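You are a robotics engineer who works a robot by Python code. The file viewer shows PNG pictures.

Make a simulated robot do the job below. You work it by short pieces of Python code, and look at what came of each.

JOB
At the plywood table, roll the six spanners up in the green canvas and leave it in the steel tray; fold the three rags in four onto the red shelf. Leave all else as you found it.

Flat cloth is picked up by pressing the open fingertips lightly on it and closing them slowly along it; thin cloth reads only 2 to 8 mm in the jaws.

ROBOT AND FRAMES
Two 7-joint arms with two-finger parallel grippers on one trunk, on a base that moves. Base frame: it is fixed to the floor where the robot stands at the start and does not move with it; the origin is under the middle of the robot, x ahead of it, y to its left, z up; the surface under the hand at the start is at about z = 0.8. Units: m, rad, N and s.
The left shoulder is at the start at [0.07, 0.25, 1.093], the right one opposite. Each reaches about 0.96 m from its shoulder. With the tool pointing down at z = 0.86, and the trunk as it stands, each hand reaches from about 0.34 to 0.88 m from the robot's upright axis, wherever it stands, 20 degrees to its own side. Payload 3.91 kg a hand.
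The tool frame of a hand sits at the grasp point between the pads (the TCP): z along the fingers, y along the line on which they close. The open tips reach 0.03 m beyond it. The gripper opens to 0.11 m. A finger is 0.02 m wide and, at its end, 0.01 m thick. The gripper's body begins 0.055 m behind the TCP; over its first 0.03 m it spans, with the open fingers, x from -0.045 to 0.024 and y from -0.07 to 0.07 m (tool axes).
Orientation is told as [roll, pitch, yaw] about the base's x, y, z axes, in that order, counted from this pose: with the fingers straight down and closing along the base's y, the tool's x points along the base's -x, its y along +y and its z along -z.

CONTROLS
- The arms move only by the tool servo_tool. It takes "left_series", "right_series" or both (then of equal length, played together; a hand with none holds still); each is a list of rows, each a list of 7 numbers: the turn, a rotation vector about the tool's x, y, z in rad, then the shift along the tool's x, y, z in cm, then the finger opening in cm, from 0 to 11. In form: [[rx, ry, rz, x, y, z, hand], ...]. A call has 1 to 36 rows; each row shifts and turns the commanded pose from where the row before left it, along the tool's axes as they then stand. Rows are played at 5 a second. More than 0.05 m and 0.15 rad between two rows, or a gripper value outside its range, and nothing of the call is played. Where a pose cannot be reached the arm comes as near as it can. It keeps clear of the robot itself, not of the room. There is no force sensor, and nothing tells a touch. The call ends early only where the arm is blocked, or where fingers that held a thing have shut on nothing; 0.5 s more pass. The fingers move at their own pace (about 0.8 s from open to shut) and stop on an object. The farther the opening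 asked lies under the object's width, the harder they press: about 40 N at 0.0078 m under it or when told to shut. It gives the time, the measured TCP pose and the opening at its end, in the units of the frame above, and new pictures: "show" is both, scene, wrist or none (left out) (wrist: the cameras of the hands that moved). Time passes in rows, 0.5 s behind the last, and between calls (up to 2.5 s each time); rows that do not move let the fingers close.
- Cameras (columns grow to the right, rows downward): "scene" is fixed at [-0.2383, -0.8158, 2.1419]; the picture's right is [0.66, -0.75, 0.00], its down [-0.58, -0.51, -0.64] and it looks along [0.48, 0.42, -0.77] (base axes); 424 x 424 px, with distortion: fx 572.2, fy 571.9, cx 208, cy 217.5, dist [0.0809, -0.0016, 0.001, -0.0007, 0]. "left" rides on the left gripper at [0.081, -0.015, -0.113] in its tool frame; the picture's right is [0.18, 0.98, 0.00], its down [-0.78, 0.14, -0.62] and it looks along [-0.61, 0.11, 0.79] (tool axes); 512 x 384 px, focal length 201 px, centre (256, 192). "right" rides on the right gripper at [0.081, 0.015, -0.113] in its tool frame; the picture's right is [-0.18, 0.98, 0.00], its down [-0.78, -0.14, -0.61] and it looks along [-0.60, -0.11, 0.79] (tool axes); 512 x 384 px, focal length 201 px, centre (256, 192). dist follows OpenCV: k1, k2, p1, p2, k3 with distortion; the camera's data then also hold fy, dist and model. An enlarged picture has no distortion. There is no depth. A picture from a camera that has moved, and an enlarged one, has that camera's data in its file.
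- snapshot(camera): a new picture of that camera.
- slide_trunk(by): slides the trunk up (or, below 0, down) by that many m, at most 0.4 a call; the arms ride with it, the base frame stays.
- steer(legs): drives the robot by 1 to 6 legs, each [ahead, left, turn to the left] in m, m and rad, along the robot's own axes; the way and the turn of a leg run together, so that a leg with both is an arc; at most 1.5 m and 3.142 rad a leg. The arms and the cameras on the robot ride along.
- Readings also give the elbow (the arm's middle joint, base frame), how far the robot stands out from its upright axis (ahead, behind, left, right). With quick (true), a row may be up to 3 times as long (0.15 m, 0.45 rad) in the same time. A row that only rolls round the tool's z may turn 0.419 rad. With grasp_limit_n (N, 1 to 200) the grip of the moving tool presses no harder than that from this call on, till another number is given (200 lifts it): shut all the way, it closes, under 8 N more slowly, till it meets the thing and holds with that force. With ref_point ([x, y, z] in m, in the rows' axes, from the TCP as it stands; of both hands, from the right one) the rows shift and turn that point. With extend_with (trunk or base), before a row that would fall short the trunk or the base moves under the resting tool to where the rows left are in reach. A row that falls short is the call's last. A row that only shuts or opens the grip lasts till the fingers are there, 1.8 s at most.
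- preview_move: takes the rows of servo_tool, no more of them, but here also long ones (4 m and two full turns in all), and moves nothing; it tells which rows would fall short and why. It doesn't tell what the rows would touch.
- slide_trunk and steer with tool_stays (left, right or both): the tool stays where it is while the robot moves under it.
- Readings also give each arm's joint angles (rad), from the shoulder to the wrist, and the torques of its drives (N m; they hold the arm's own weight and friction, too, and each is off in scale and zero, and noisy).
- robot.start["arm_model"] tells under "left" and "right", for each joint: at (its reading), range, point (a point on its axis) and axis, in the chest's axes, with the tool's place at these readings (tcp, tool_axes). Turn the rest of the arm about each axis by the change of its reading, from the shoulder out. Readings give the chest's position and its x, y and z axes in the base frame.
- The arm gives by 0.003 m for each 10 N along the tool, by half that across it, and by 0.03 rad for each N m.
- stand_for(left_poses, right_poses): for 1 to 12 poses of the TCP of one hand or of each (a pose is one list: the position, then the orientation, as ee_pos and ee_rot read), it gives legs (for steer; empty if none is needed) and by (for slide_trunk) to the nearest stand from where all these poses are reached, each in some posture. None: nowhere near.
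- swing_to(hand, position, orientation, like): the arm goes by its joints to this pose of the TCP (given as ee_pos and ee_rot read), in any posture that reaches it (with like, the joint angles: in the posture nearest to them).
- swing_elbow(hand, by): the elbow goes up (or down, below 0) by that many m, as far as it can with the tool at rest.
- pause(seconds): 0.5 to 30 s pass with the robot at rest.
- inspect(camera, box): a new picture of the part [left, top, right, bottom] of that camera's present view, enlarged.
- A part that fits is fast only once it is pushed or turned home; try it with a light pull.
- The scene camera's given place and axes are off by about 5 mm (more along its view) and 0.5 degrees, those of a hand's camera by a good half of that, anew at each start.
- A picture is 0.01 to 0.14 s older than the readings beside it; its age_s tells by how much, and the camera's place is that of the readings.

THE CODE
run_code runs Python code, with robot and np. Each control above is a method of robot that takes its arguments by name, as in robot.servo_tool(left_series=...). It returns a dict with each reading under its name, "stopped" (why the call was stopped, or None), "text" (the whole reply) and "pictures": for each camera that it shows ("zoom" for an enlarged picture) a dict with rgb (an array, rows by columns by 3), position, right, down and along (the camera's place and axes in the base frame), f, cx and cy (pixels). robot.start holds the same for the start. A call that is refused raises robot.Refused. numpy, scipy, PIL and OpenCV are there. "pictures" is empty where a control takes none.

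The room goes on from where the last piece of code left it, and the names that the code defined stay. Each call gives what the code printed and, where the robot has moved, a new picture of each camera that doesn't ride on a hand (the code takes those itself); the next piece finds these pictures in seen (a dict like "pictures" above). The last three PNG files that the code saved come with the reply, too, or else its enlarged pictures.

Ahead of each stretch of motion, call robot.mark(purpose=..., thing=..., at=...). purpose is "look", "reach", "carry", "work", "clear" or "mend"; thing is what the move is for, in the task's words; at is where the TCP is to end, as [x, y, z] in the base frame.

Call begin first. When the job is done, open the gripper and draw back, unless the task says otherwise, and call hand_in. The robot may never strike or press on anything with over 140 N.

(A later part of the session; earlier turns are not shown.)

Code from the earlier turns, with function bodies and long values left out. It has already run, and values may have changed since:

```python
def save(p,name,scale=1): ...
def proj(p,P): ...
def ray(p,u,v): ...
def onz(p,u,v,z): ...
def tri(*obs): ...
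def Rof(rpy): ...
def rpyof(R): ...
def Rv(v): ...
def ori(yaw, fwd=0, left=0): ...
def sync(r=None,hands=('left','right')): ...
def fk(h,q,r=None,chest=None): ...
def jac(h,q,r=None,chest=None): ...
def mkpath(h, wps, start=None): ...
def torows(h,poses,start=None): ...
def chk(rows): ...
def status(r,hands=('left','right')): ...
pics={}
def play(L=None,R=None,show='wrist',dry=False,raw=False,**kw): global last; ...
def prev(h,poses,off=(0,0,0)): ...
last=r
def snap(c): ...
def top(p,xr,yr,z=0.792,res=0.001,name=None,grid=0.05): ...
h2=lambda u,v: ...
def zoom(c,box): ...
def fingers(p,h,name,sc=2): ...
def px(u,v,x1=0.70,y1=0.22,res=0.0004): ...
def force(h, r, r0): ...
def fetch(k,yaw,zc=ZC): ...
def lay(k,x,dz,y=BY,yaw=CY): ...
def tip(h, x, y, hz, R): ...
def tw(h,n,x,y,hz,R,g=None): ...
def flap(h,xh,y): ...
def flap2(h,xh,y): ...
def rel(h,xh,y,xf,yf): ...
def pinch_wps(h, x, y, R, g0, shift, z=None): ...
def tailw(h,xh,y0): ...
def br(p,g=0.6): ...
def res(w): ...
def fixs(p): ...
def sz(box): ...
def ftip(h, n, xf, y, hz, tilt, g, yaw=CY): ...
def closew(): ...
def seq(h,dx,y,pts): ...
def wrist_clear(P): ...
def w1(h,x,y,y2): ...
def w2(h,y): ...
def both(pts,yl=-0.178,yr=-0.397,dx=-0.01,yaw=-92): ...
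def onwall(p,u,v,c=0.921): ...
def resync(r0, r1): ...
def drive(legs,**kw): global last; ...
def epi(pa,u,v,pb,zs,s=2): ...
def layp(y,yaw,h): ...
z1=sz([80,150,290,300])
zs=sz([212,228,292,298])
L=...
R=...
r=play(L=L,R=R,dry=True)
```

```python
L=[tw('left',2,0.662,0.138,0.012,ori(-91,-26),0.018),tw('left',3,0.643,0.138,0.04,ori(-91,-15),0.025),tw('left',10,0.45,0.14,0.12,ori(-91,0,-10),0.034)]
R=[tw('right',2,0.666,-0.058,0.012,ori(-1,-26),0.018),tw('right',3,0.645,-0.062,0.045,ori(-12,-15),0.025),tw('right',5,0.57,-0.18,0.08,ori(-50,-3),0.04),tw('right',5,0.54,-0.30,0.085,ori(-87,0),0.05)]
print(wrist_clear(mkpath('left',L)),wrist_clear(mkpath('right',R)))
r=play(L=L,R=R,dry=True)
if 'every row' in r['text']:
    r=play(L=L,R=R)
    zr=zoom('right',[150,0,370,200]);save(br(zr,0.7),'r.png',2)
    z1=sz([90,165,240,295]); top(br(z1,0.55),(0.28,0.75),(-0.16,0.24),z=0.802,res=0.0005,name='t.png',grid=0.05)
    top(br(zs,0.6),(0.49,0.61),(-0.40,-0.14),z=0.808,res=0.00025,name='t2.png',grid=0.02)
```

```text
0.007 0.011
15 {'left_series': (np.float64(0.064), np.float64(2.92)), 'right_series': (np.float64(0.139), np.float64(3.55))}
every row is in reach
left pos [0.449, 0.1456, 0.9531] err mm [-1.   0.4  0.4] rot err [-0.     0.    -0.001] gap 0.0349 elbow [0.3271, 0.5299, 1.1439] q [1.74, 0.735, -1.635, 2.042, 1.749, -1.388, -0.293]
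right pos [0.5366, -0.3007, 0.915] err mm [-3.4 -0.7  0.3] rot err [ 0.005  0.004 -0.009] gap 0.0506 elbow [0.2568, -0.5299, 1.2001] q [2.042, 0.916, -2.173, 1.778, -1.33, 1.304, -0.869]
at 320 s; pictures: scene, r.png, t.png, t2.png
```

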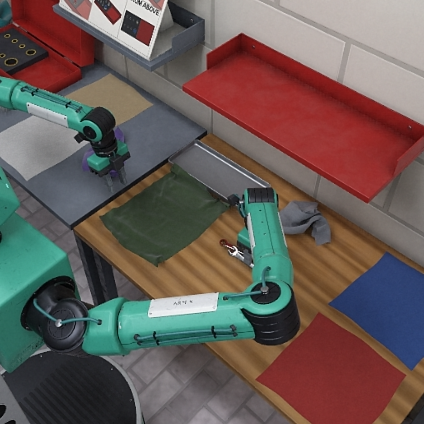

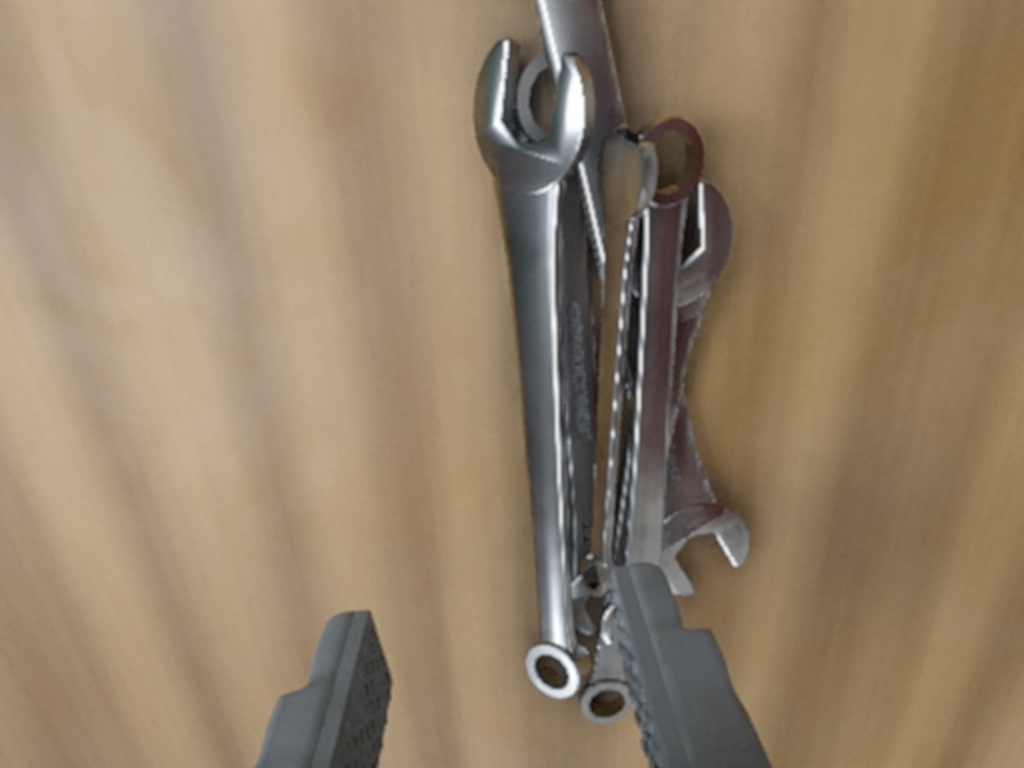

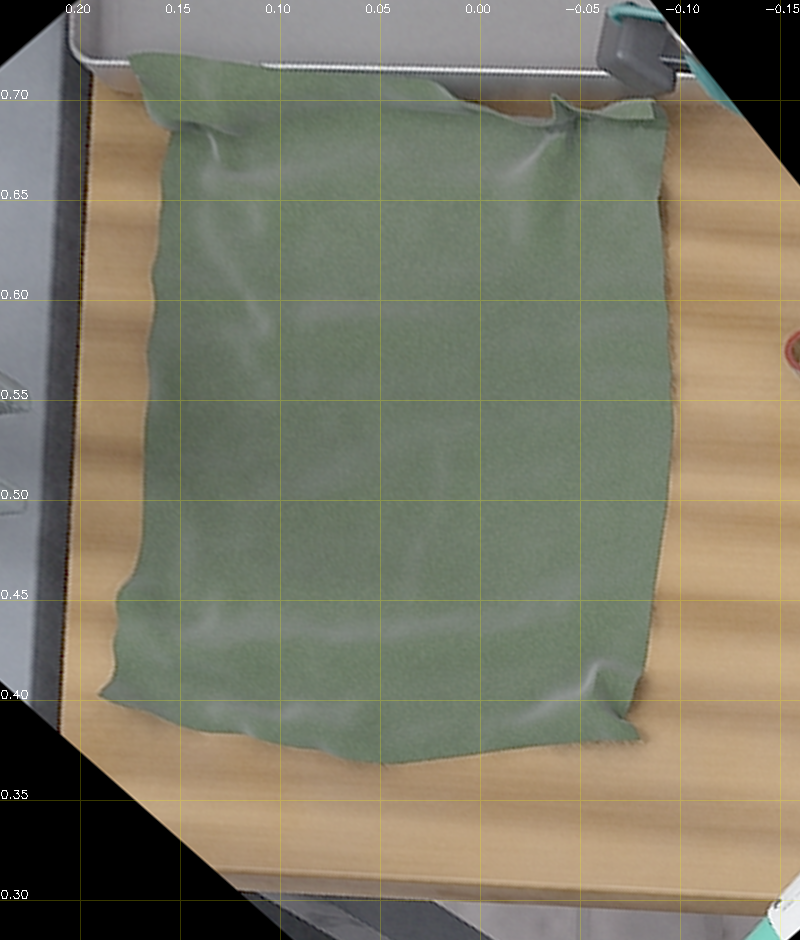

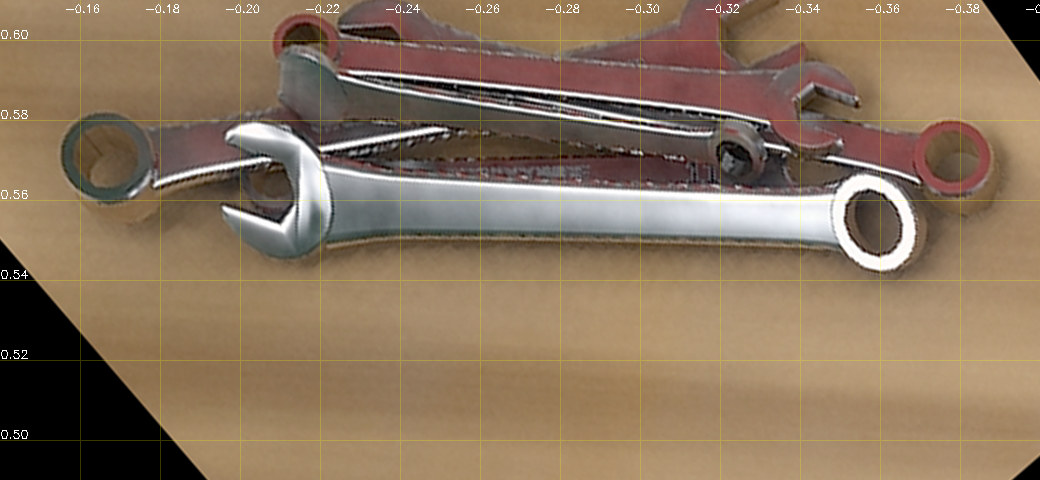

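```python
print(tri((pics['right'],*proj(pics['right'],[0.555,-0.362,0.812])),(zs,321,307)))
print('12 ring',tri((zr,277,335),(zs,321,307)),'13 ring',tri((zr,302,350),(zs,369,307)))
print('14 ring',onz(zs,60.5,99,0.815),onz(zs,60.5,99,0.82))
robot.mark(purpose='work',thing='spanners (push their ends in line)',at=[0.572,-0.19,0.835])
RR=ori(-80,0,0)
R=[tw('right',5,0.556,-0.165,0.055,ori(-83),0.014),tw('right',3,0.559,-0.142,0.008,RR,0.012),tw('right',6,0.571,-0.189,0.006,RR,0.012),tw('right',3,0.570,-0.186,0.045,RR,0.03),tw('right',5,0.572,-0.31,0.075,ori(-91),0.06)]
print(wrist_clear(mkpath('right',R)))
r=play(R=R,dry=True)
if 'every row' in r['text']:
    r=play(R=R)
    zr=zoom('right',[140,0,380,200]);save(br(zr,0.7),'r.png',2)
    top(br(pics['right'],0.6),(0.51,0.65),(-0.44,-0.16),z=0.81,res=0.00028,name='t2.png',grid=0.02)
```

```text
(array([ 0.55376475, -0.36057443,  0.81267561]), [0.001461317817772755, 0.0014613178177727097])
12 ring (array([ 0.54876787, -0.35984855,  0.81463001]), [0.0023398880473560237, 0.002339888047356209]) 13 ring (array([ 0.56586563, -0.37742894,  0.81104045]), [0.0036580213041138812, 0.0036580213041137147])
14 ring [ 0.56736234 -0.16924887  0.815     ] [ 0.56432646 -0.17168519  0.82      ]
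0.04
22 {'right_series': (np.float64(0.038), np.float64(3.92))}
every row is in reach
right pos [0.5685, -0.3117, 0.9053] err mm [-3.5 -1.7  0.6] rot err [ 0.     0.003 -0.009] gap 0.0596 elbow [0.2739, -0.519, 1.194] q [1.993, 0.873, -2.164, 1.66, -1.319, 1.295, -0.869]
at 325 s; pictures: scene, r.png, t2.png
```

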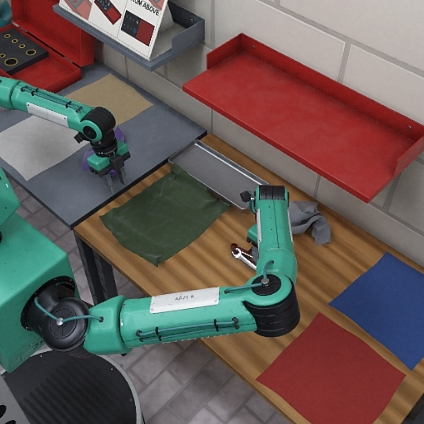

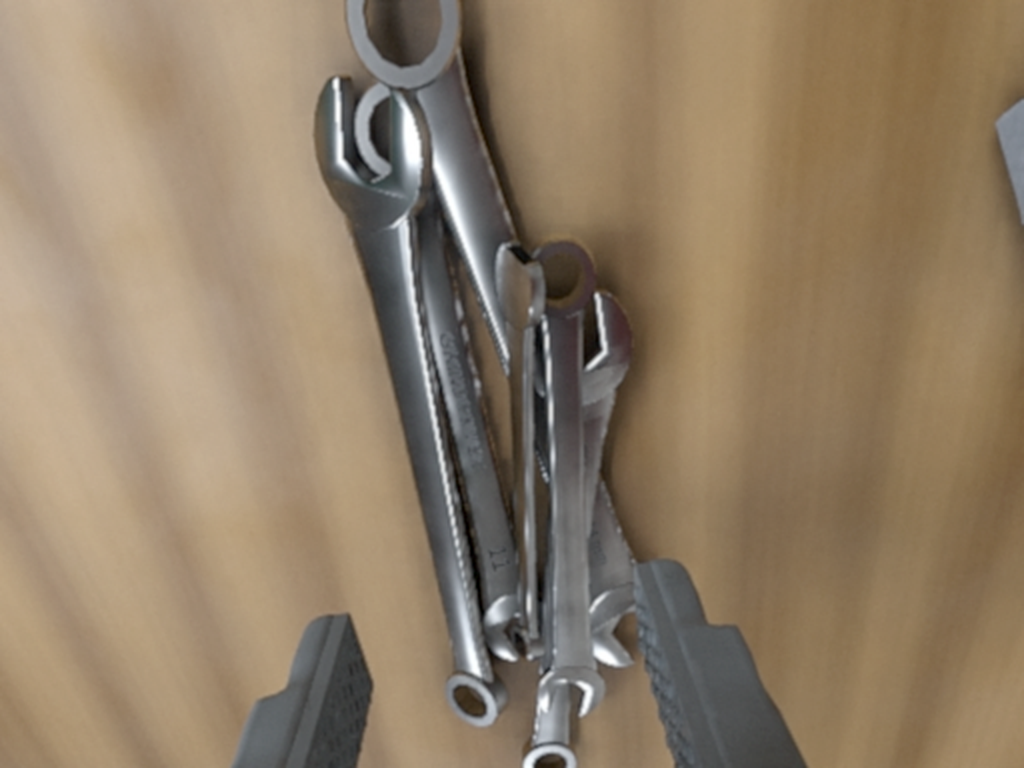

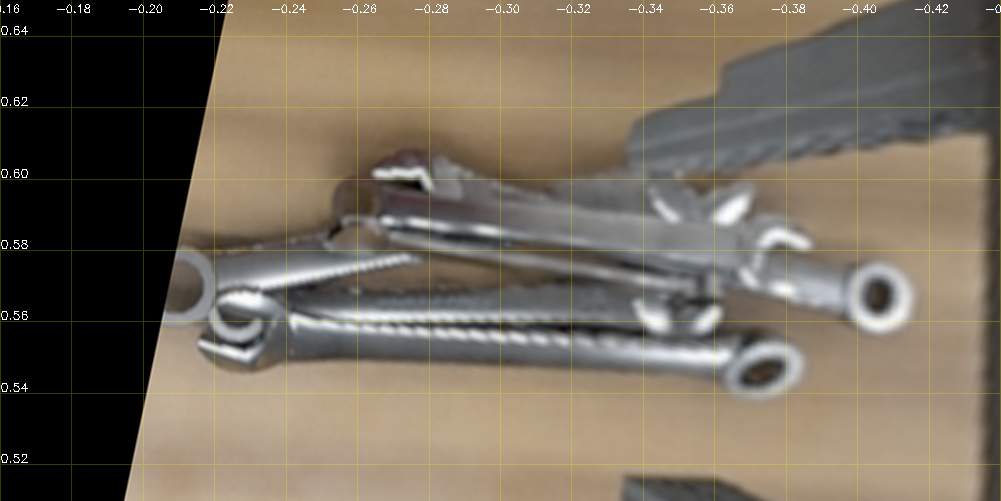

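```python
RR=ori(-100,0,0)
R=[tw('right',4,0.566,-0.415,0.045,ori(-97),0.016),tw('right',3,0.565,-0.433,0.005,RR,0.012),tw('right',5,0.575,-0.395,0.004,RR,0.012),tw('right',3,0.575,-0.397,0.04,RR,0.03),tw('right',5,0.576,-0.305,0.06,ori(-91),0.07)]
r=play(R=R,dry=True)
if 'every row' in r['text']:
    r=play(R=R)
    zr=zoom('right',[140,0,400,220]);save(br(zr,0.7),'r.png',2)
    top(br(pics['right'],0.6),(0.51,0.65),(-0.44,-0.16),z=0.81,res=0.00028,name='t2.png',grid=0.02)
```

```text
20 {'right_series': (np.float64(0.031), np.float64(3.63))}
every row is in reach
right pos [0.5726, -0.3064, 0.8903] err mm [-3.4 -1.4  0.6] rot err [ 0.     0.003 -0.011] gap 0.0703 elbow [0.2798, -0.518, 1.177] q [1.922, 0.871, -2.103, 1.648, -1.361, 1.304, -0.853]
at 330 s; pictures: scene, r.png, t2.png
```

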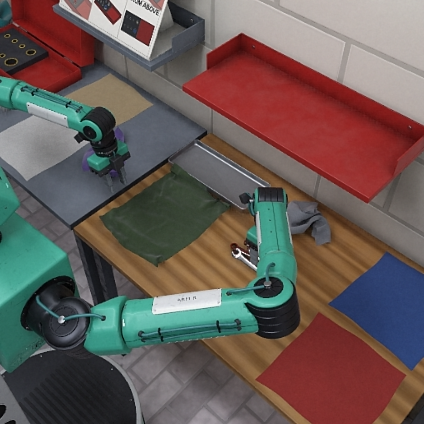

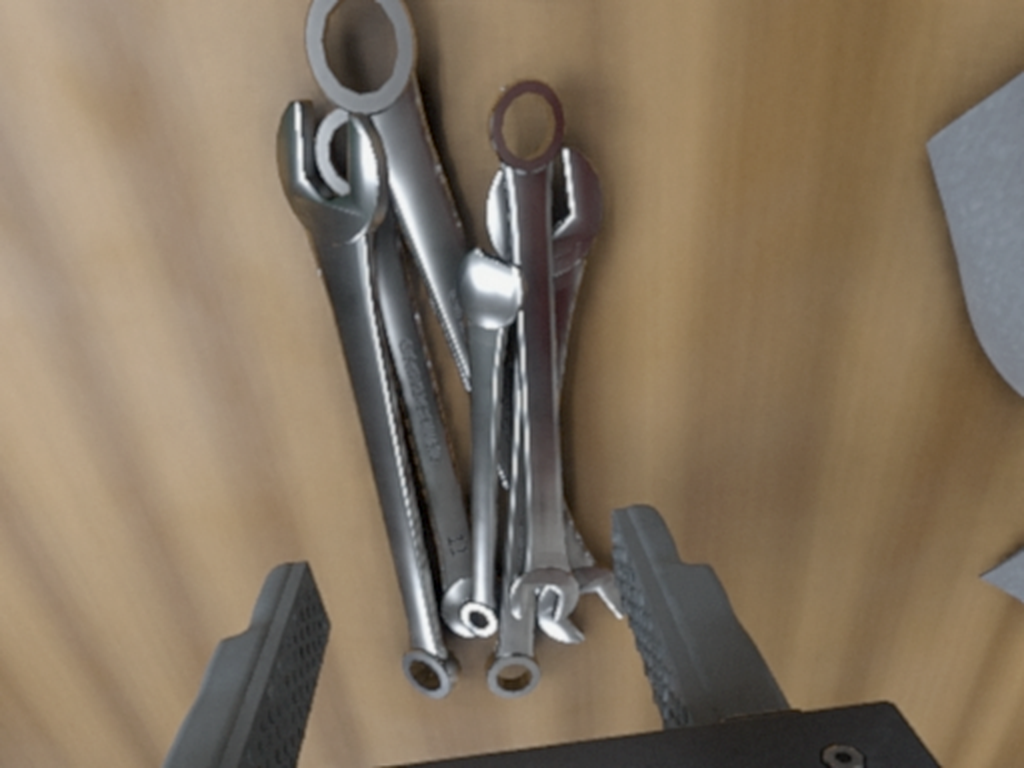

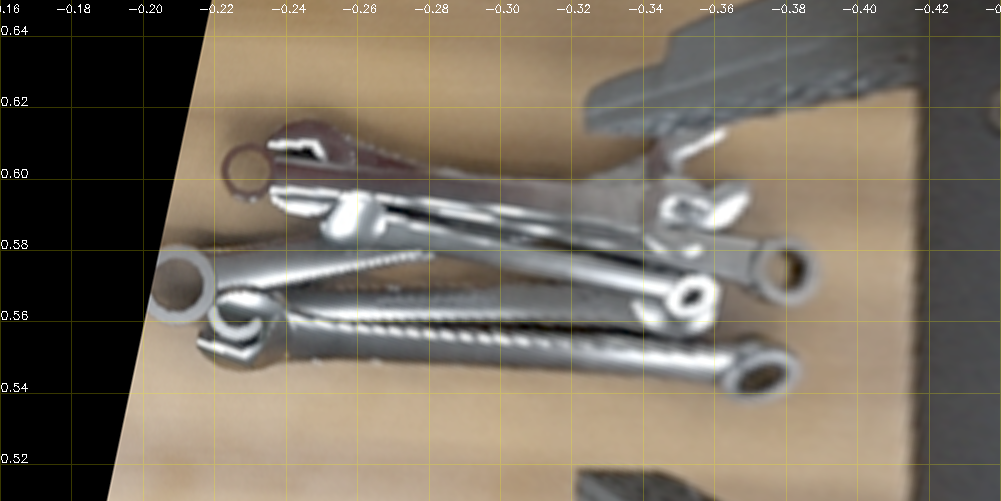

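```python
robot.mark(purpose='reach',thing='six spanners',at=[0.577,-0.296,0.831])
RR=ori(-92,0,0)
R=[tw('right',4,0.578,-0.295,0.0008,RR,0.07),(7,None,None,0.028),(3,None,None,0.015),(1,None,None,0.0),(2,None,None,None)]
r0=last
r=play(R=R,grasp_limit_n=30)
print(force('right',r,r0))
zr=zoom('right',[140,0,400,220]);save(br(zr,0.7),'r.png',2)
z1=sz([215,225,295,305]); save(br(z1,0.6),'z1.png',2)
```

```text
right pos [0.5751, -0.2956, 0.8311] err mm [-2.9 -0.6  0.6] rot err [ 0.002  0.002 -0.012] gap 0.0262 elbow [0.298, -0.508, 1.1561] q [1.829, 0.833, -2.135, 1.628, -1.408, 1.196, -0.806]
[-3.1 -1.2  2.2]
at 349 s; pictures: scene, r.png, z1.png
```

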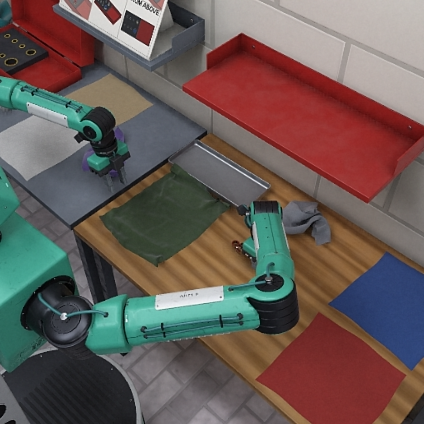

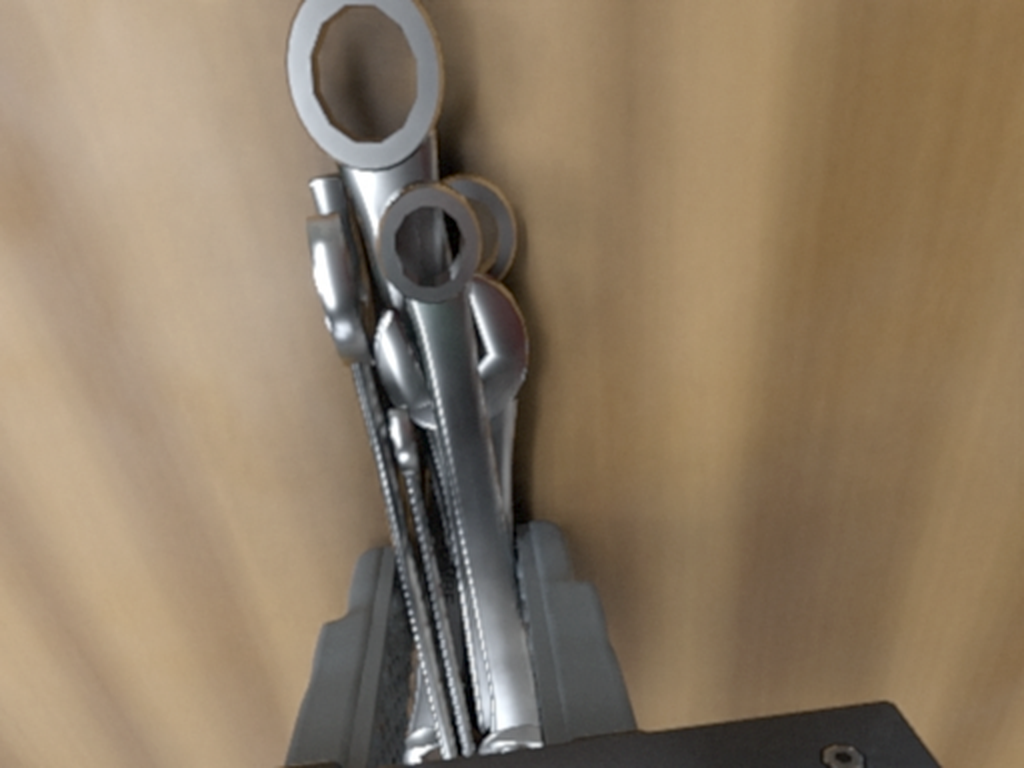

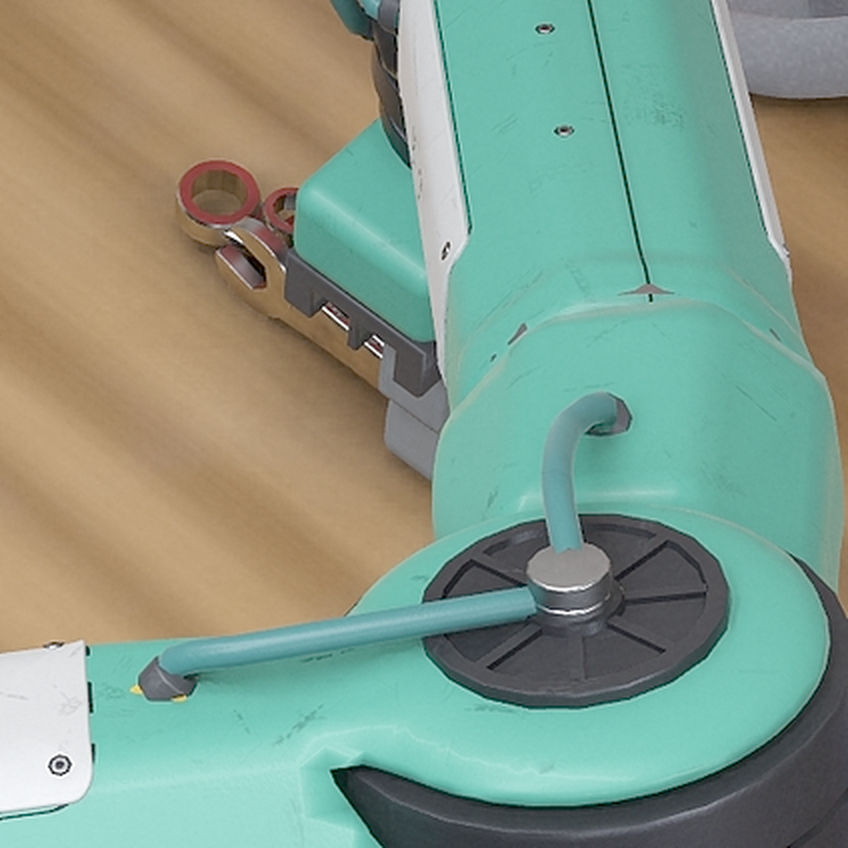

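```python
robot.mark(purpose='carry',thing='six spanners',at=[0.445,0.04,0.836])
r0=last
r=play(R=[tw('right',4,0.574,-0.29,0.022,RR)])
print(force('right',r,r0))
zr=zoom('right',[140,0,400,220]);save(br(zr,0.7),'r.png',2)
z1=sz([215,225,295,305]); save(br(z1,0.6),'z1.png',2)
```

```text
right pos [0.5713, -0.291, 0.8513] err mm [-2.7 -1.  -0.4] rot err [ 0.003  0.002 -0.01 ] gap 0.0262 elbow [0.2931, -0.5103, 1.1639] q [1.861, 0.841, -2.119, 1.653, -1.396, 1.229, -0.796]
[1.3 0.4 0.9]
at 351 s; pictures: scene, r.png, z1.png
```

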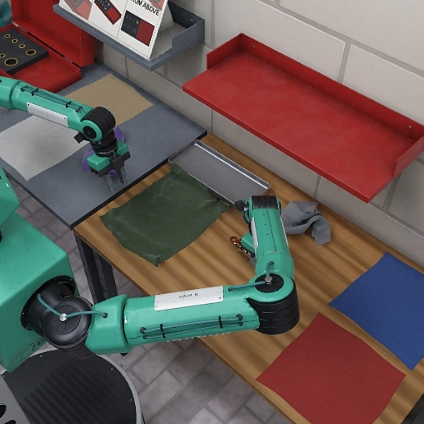

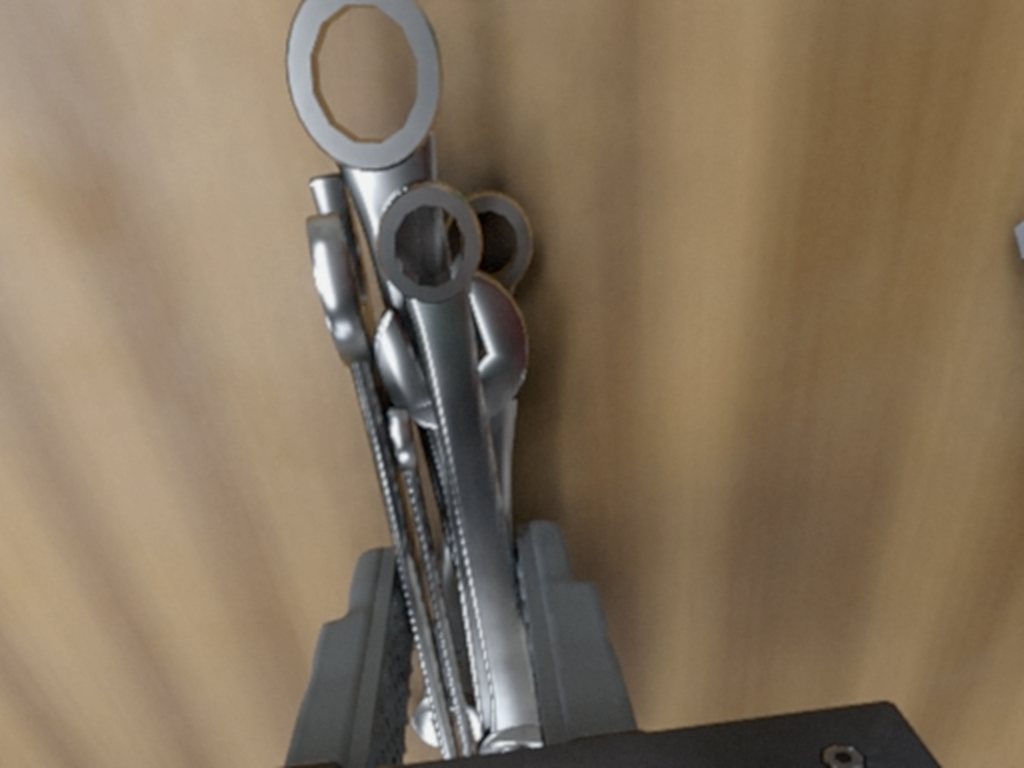

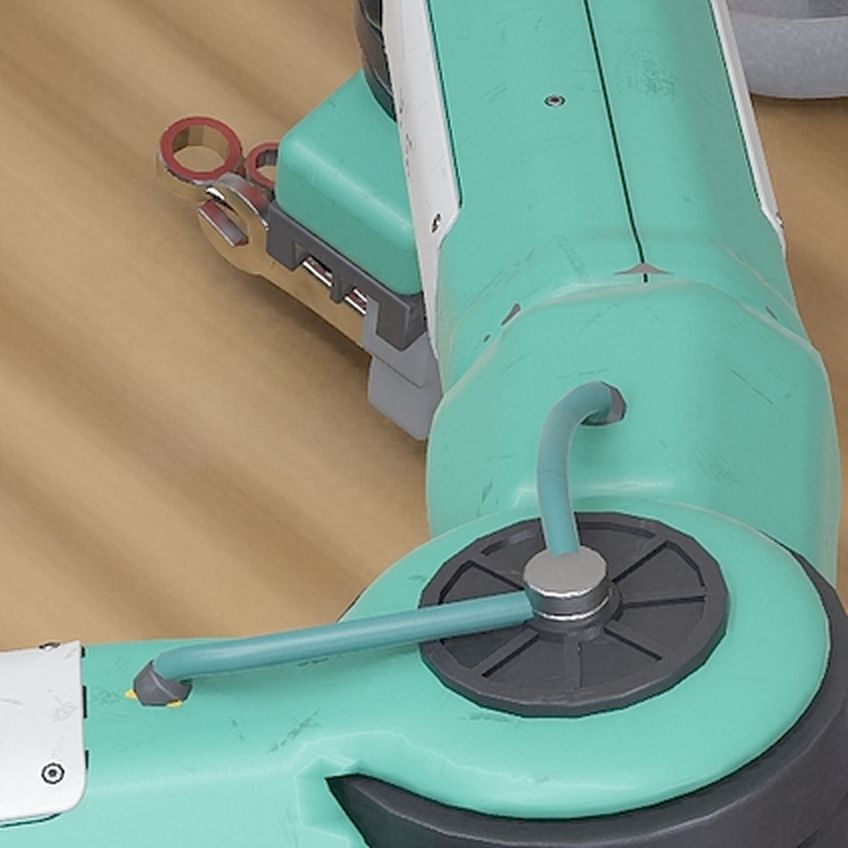

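```python
R=[tw('right',3,0.555,-0.25,0.036,ori(-92)),tw('right',9,0.47,0.015,0.036,ori(-93,-10)),tw('right',3,0.460,0.041,0.016,ori(-93,-16)),tw('right',3,0.459,0.042,0.0062,ori(-93,-16))]
L=[tw('left',10,0.42,0.26,0.13,ori(-91,0,-15),0.034)]
r=play(L=L,R=R,dry=True)
if 'every row' in r['text']:
    r0=last
    r=play(L=L,R=R)
    zr=zoom('right',[140,0,400,220]);save(br(zr,0.7),'r.png',2)
    save(br(pics['left'],0.6),'l.png',2)
    zs=sz([212,228,292,298]); save(br(zs,0.6),'zs.png',2)
```

```text
18 {'left_series': (np.float64(0.009), np.float64(1.27)), 'right_series': (np.float64(0.035), np.float64(3.82))}
every row is in reach
left pos [0.4197, 0.2692, 0.9631] err mm [-0.3  1.4  0.9] rot err [ 0.005  0.001 -0.003] gap 0.0349 elbow [0.214, 0.626, 1.1251] q [1.733, 1.11, -1.597, 2.159, 1.822, -1.407, -0.548]
right pos [0.4676, 0.043, 0.8357] err mm [0.3 1.  1. ] rot err [ 0.     0.    -0.009] gap 0.0262 elbow [0.413, -0.291, 1.1498] q [1.731, 0.216, -1.969, 1.602, -1.134, 1.281, -0.272]
at 359 s; pictures: scene, r.png, l.png, zs.png
```

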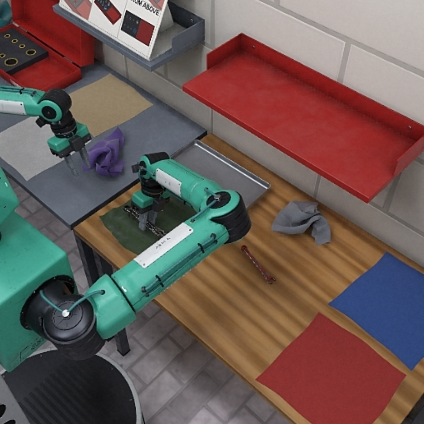

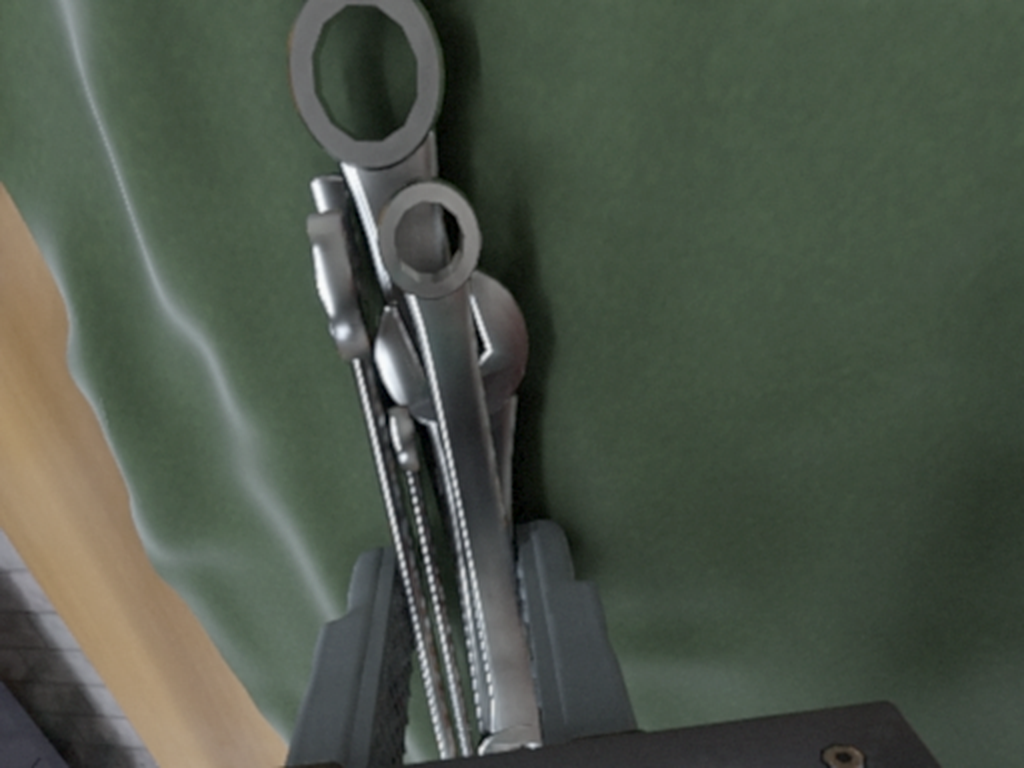

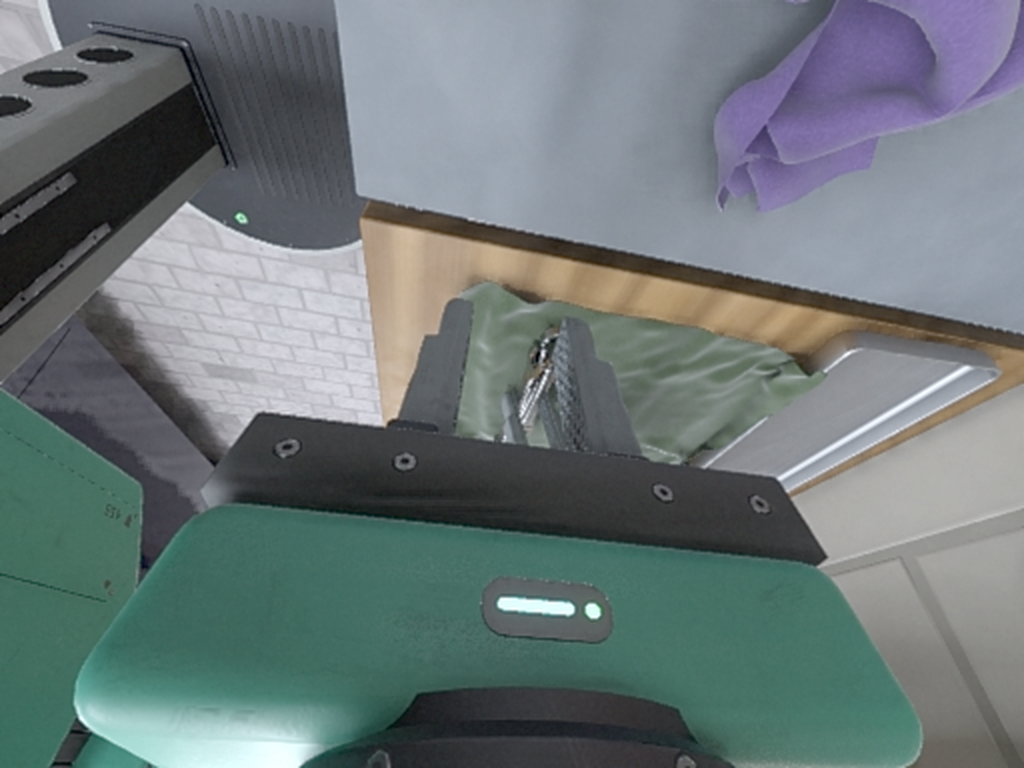

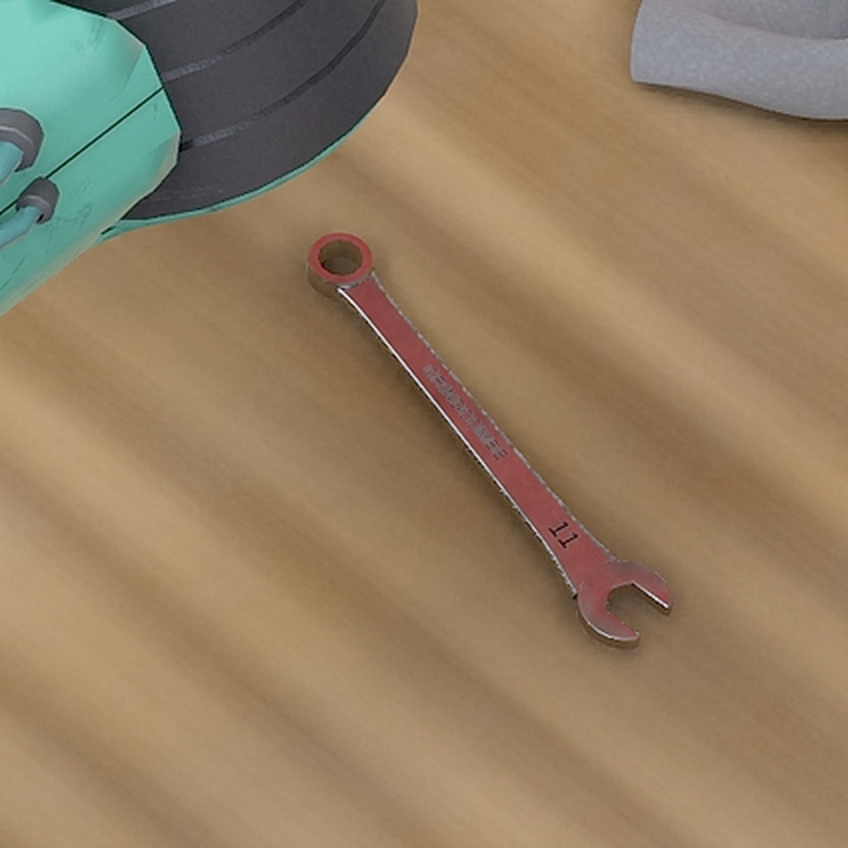

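```python
a=onz(zs,333/2,233/2,0.81);b=onz(zs,655/2,630/2,0.805);print(a,b,np.linalg.norm(a-b))
c=(a+b)/2;d=a-b;yaw11=np.degrees(np.arctan2(d[1],d[0]))-180;print(c,yaw11)
robot.mark(purpose='clear',thing='spanners',at=[0.47,0.04,0.89])
R=[tw('right',3,0.458,0.042,0.007,ori(-93,-15),0.034),tw('right',2,0.460,0.042,0.018,ori(-93,-14),0.04),tw('right',3,0.468,0.035,0.06,ori(-93,-10),0.04)]
r=play(R=R,grasp_limit_n=200,show=None)
robot.mark(purpose='reach',thing='11 mm spanner',at=[float(c[0]),float(c[1]),0.831])
R=[tw('right',9,c[0]-0.005,c[1]+0.02,0.065,ori(yaw11),0.035),tw('right',3,c[0],c[1],0.03,ori(yaw11),0.035)]
r=play(R=R)
top(br(pics['right'],0.6),(0.51,0.65),(-0.42,-0.16),z=0.805,res=0.00028,name='t2.png',grid=0.02)
z1=sz([105,185,190,270]); save(br(z1,0.6),'z1.png',2);top(br(z1,0.55),(0.35,0.55),(-0.12,0.21),z=0.81,res=0.00035,name='t.png',grid=0.02)
```

```text
[ 0.59927145 -0.2189438   0.81      ] [ 0.55502469 -0.36305255  0.805     ] 0.15083138456461226
[ 0.57714807 -0.29099817  0.8075    ] -107.06843916979501
right pos [0.4738, 0.0348, 0.8905] err mm [ 0.6 -0.2  1.3] rot err [ 0.     0.006 -0.008] gap 0.0403 elbow [0.402, -0.3049, 1.1921] q [1.841, 0.253, -1.944, 1.674, -1.15, 1.293, -0.23]
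Traceback (most recent call last):
  File "code117", line 9, in <module>
    r=play(R=R)
  File "code5", line 67, in play
    r=robot.servo_tool(**rows,**kw);last=r
Refused: row 1 steps farther than a row can; nothing moved
at 361 s; pictures: scene
```

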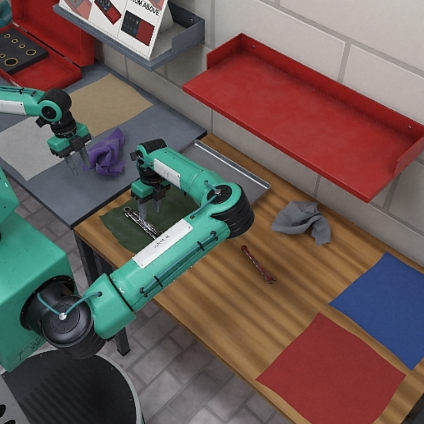

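```python
R=[tw('right',2,0.478,0.005,0.066,ori(-95,-9),0.038),tw('right',9,c[0]-0.005,c[1]+0.025,0.06,ori(yaw11),0.035),tw('right',3,c[0]+0.002,c[1],0.03,ori(yaw11),0.035)]
r=play(R=R)
top(br(pics['right'],0.6),(0.51,0.65),(-0.42,-0.16),z=0.805,res=0.00028,name='t2.png',grid=0.02)
z1=sz([105,185,190,270]); save(br(z1,0.6),'z1.png',2);top(br(z1,0.55),(0.35,0.55),(-0.12,0.21),z=0.81,res=0.00035,name='t.png',grid=0.02)
```

```text
right pos [0.5765, -0.2926, 0.8605] err mm [-2.6 -1.6  0.8] rot err [ 0.002  0.    -0.005] gap 0.0344 elbow [0.2939, -0.5079, 1.1698] q [1.883, 0.833, -2.131, 1.635, -1.372, 1.236, -0.555]
at 365 s; pictures: scene, t2.png, z1.png, t.png
```

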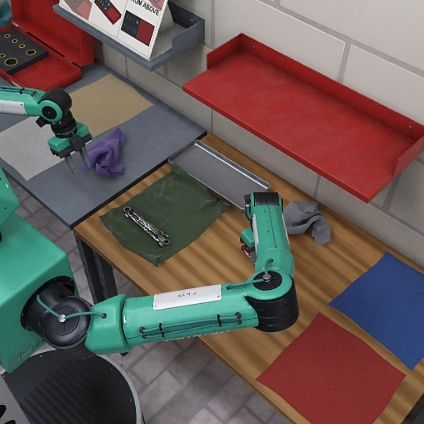

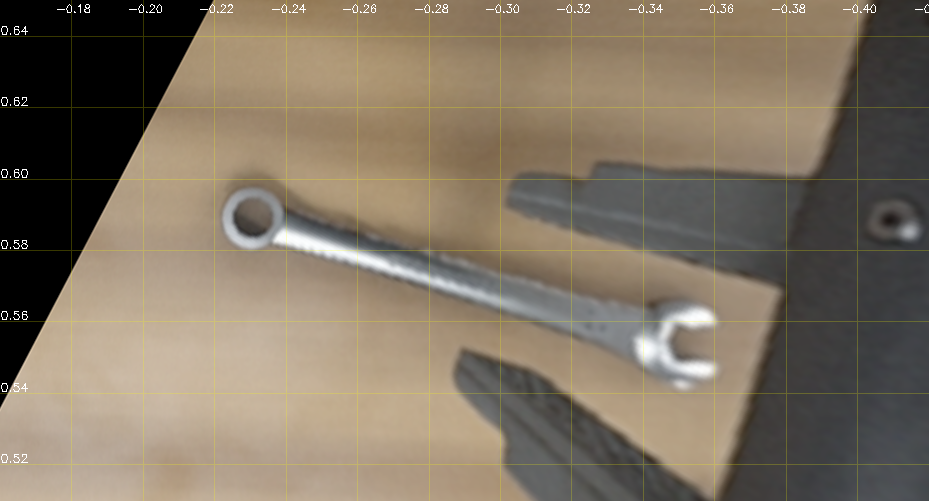

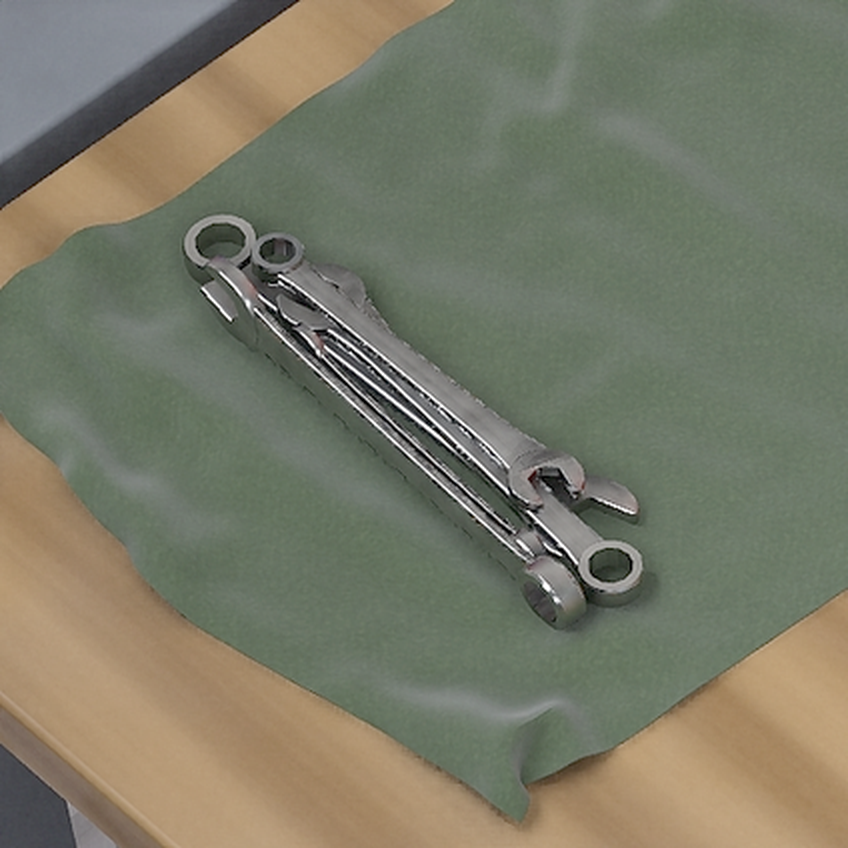

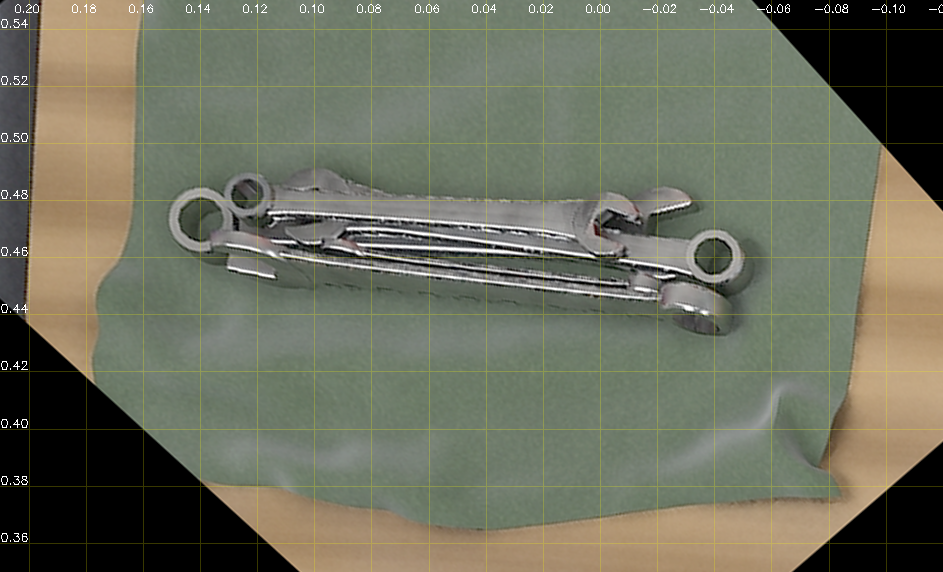

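```python
RR=ori(yaw11)
R=[tw('right',3,0.5735,-0.2925,0.0005,RR,0.03),(1,None,None,0.0)]
r=play(R=R,show=None)
robot.mark(purpose='carry',thing='11 mm spanner',at=[0.46,0.045,0.856])
R=[tw('right',3,0.565,-0.275,0.035,RR),tw('right',9,0.475,0.01,0.055,ori(-95)),tw('right',3,0.461,0.046,0.036,ori(-94)),tw('right',2,0.460,0.047,0.028,ori(-94))]
r=play(R=R)
zr=zoom('right',[140,0,400,220]);save(br(zr,0.6),'r.png',2)
save(br(zoom('left',[230,140,310,220]),0.6),'l.png',2)
```

```text
right pos [0.5705, -0.2939, 0.831] err mm [-3.  -1.4  0.8] rot err [ 0.003  0.002 -0.005] gap 0.0107 elbow [0.2959, -0.5089, 1.1571] q [1.838, 0.838, -2.142, 1.644, -1.407, 1.192, -0.541]
right pos [0.4602, 0.0468, 0.8593] err mm [ 0.2 -0.2  1.6] rot err [ 0.005  0.007 -0.008] gap 0.0107 elbow [0.4042, -0.2929, 1.1931] q [1.848, 0.222, -1.998, 1.791, -1.365, 1.162, -0.024]
at 371 s; pictures: scene, r.png, l.png
```

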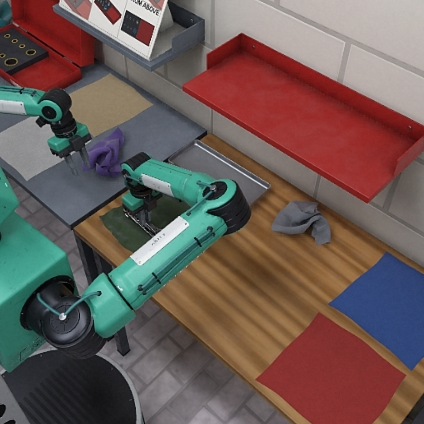

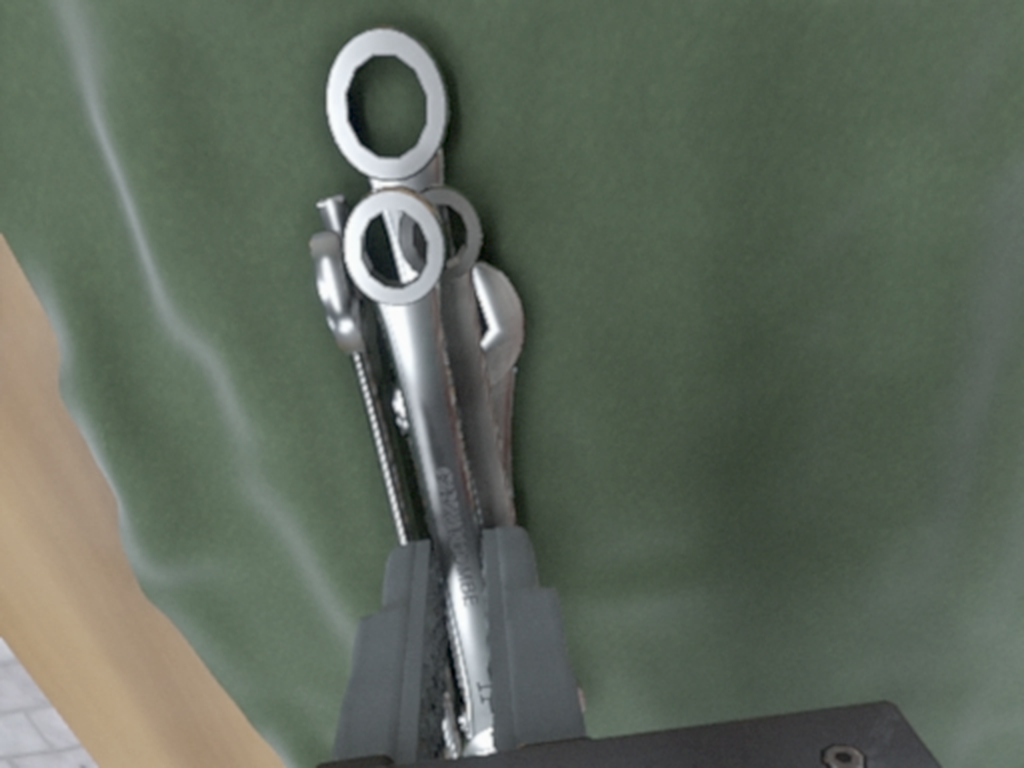

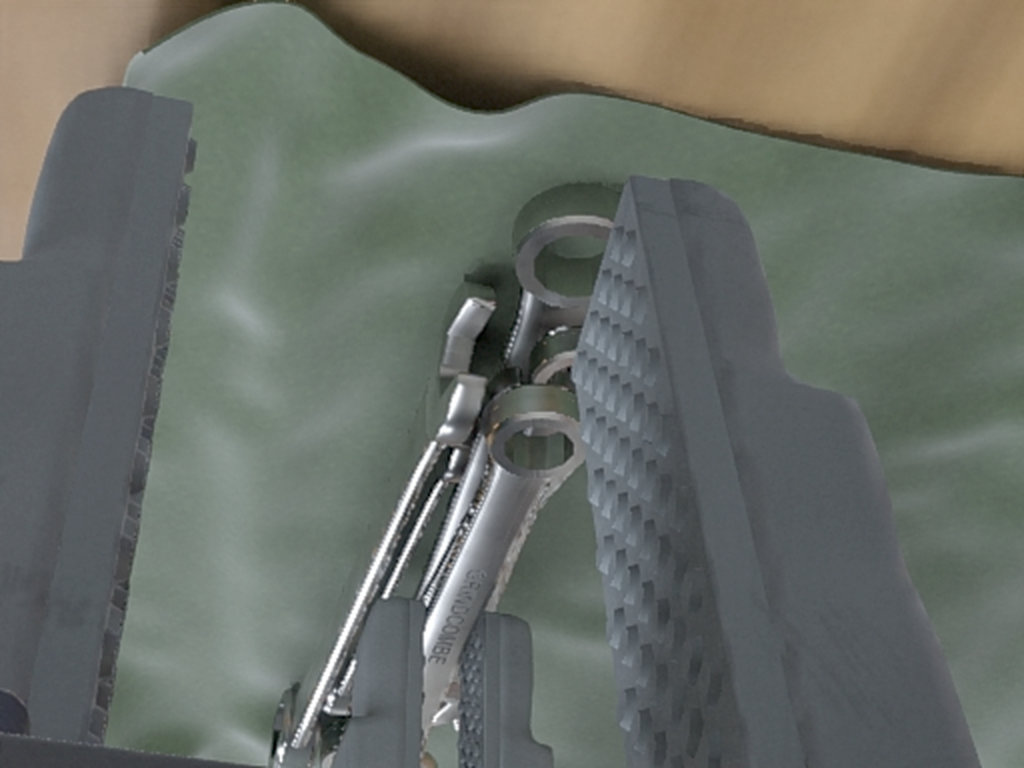

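```python
R=[tw('right',2,0.460,0.047,0.0235,ori(-94)),tw('right',2,0.460,0.047,0.0245,ori(-94),0.024),tw('right',2,0.458,0.045,0.055,ori(-94),0.03)]
r=play(R=R,show=None)
robot.mark(purpose='reach',thing='green canvas (near edge)',at=[0.395,0.045,0.87])
R=[tw('right',7,0.392,-0.062,0.045,ori(-93,3),0.034)]
L=[tw('left',7,0.402,0.165,0.045,ori(-93,3),0.034)]
r=play(L=L,R=R,dry=True)
if 'every row' in r['text']:
    r=play(L=L,R=R)
    top(br(pics['left'],0.5),(0.34,0.52),(0.04,0.22),z=0.803,res=0.00025,name='t.png',grid=0.02)
    top(br(pics['right'],0.5),(0.34,0.52),(-0.12,0.06),z=0.803,res=0.00025,name='t2.png',grid=0.02)
    save(br(pics['right'],0.5),'r.png',2)
```

```text
right pos [0.4584, 0.0443, 0.8864] err mm [ 0.4 -0.7  1.7] rot err [ 0.003  0.005 -0.008] gap 0.03 elbow [0.3989, -0.3009, 1.2068] q [1.883, 0.241, -1.965, 1.806, -1.33, 1.199, -0.031]
7 {'left_series': (np.float64(0.039), np.float64(1.92)), 'right_series': (np.float64(0.008), np.float64(1.81))}
every row is in reach
left pos [0.3995, 0.1656, 0.8797] err mm [-0.9  0.6  1.5] rot err [ 0.003 -0.006  0.   ] gap 0.0349 elbow [0.3317, 0.5278, 1.1212] q [1.67, 0.726, -1.749, 2.217, 1.503, -1.435, -0.134]
right pos [0.3894, -0.0626, 0.8764] err mm [-1.  -0.6  1.7] rot err [ 0.002  0.001 -0.007] gap 0.033 elbow [0.358, -0.401, 1.2211] q [1.962, 0.504, -2.065, 2.192, -1.51, 1.136, 0.093]
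at 375 s; pictures: scene, t.png, t2.png, r.png
```

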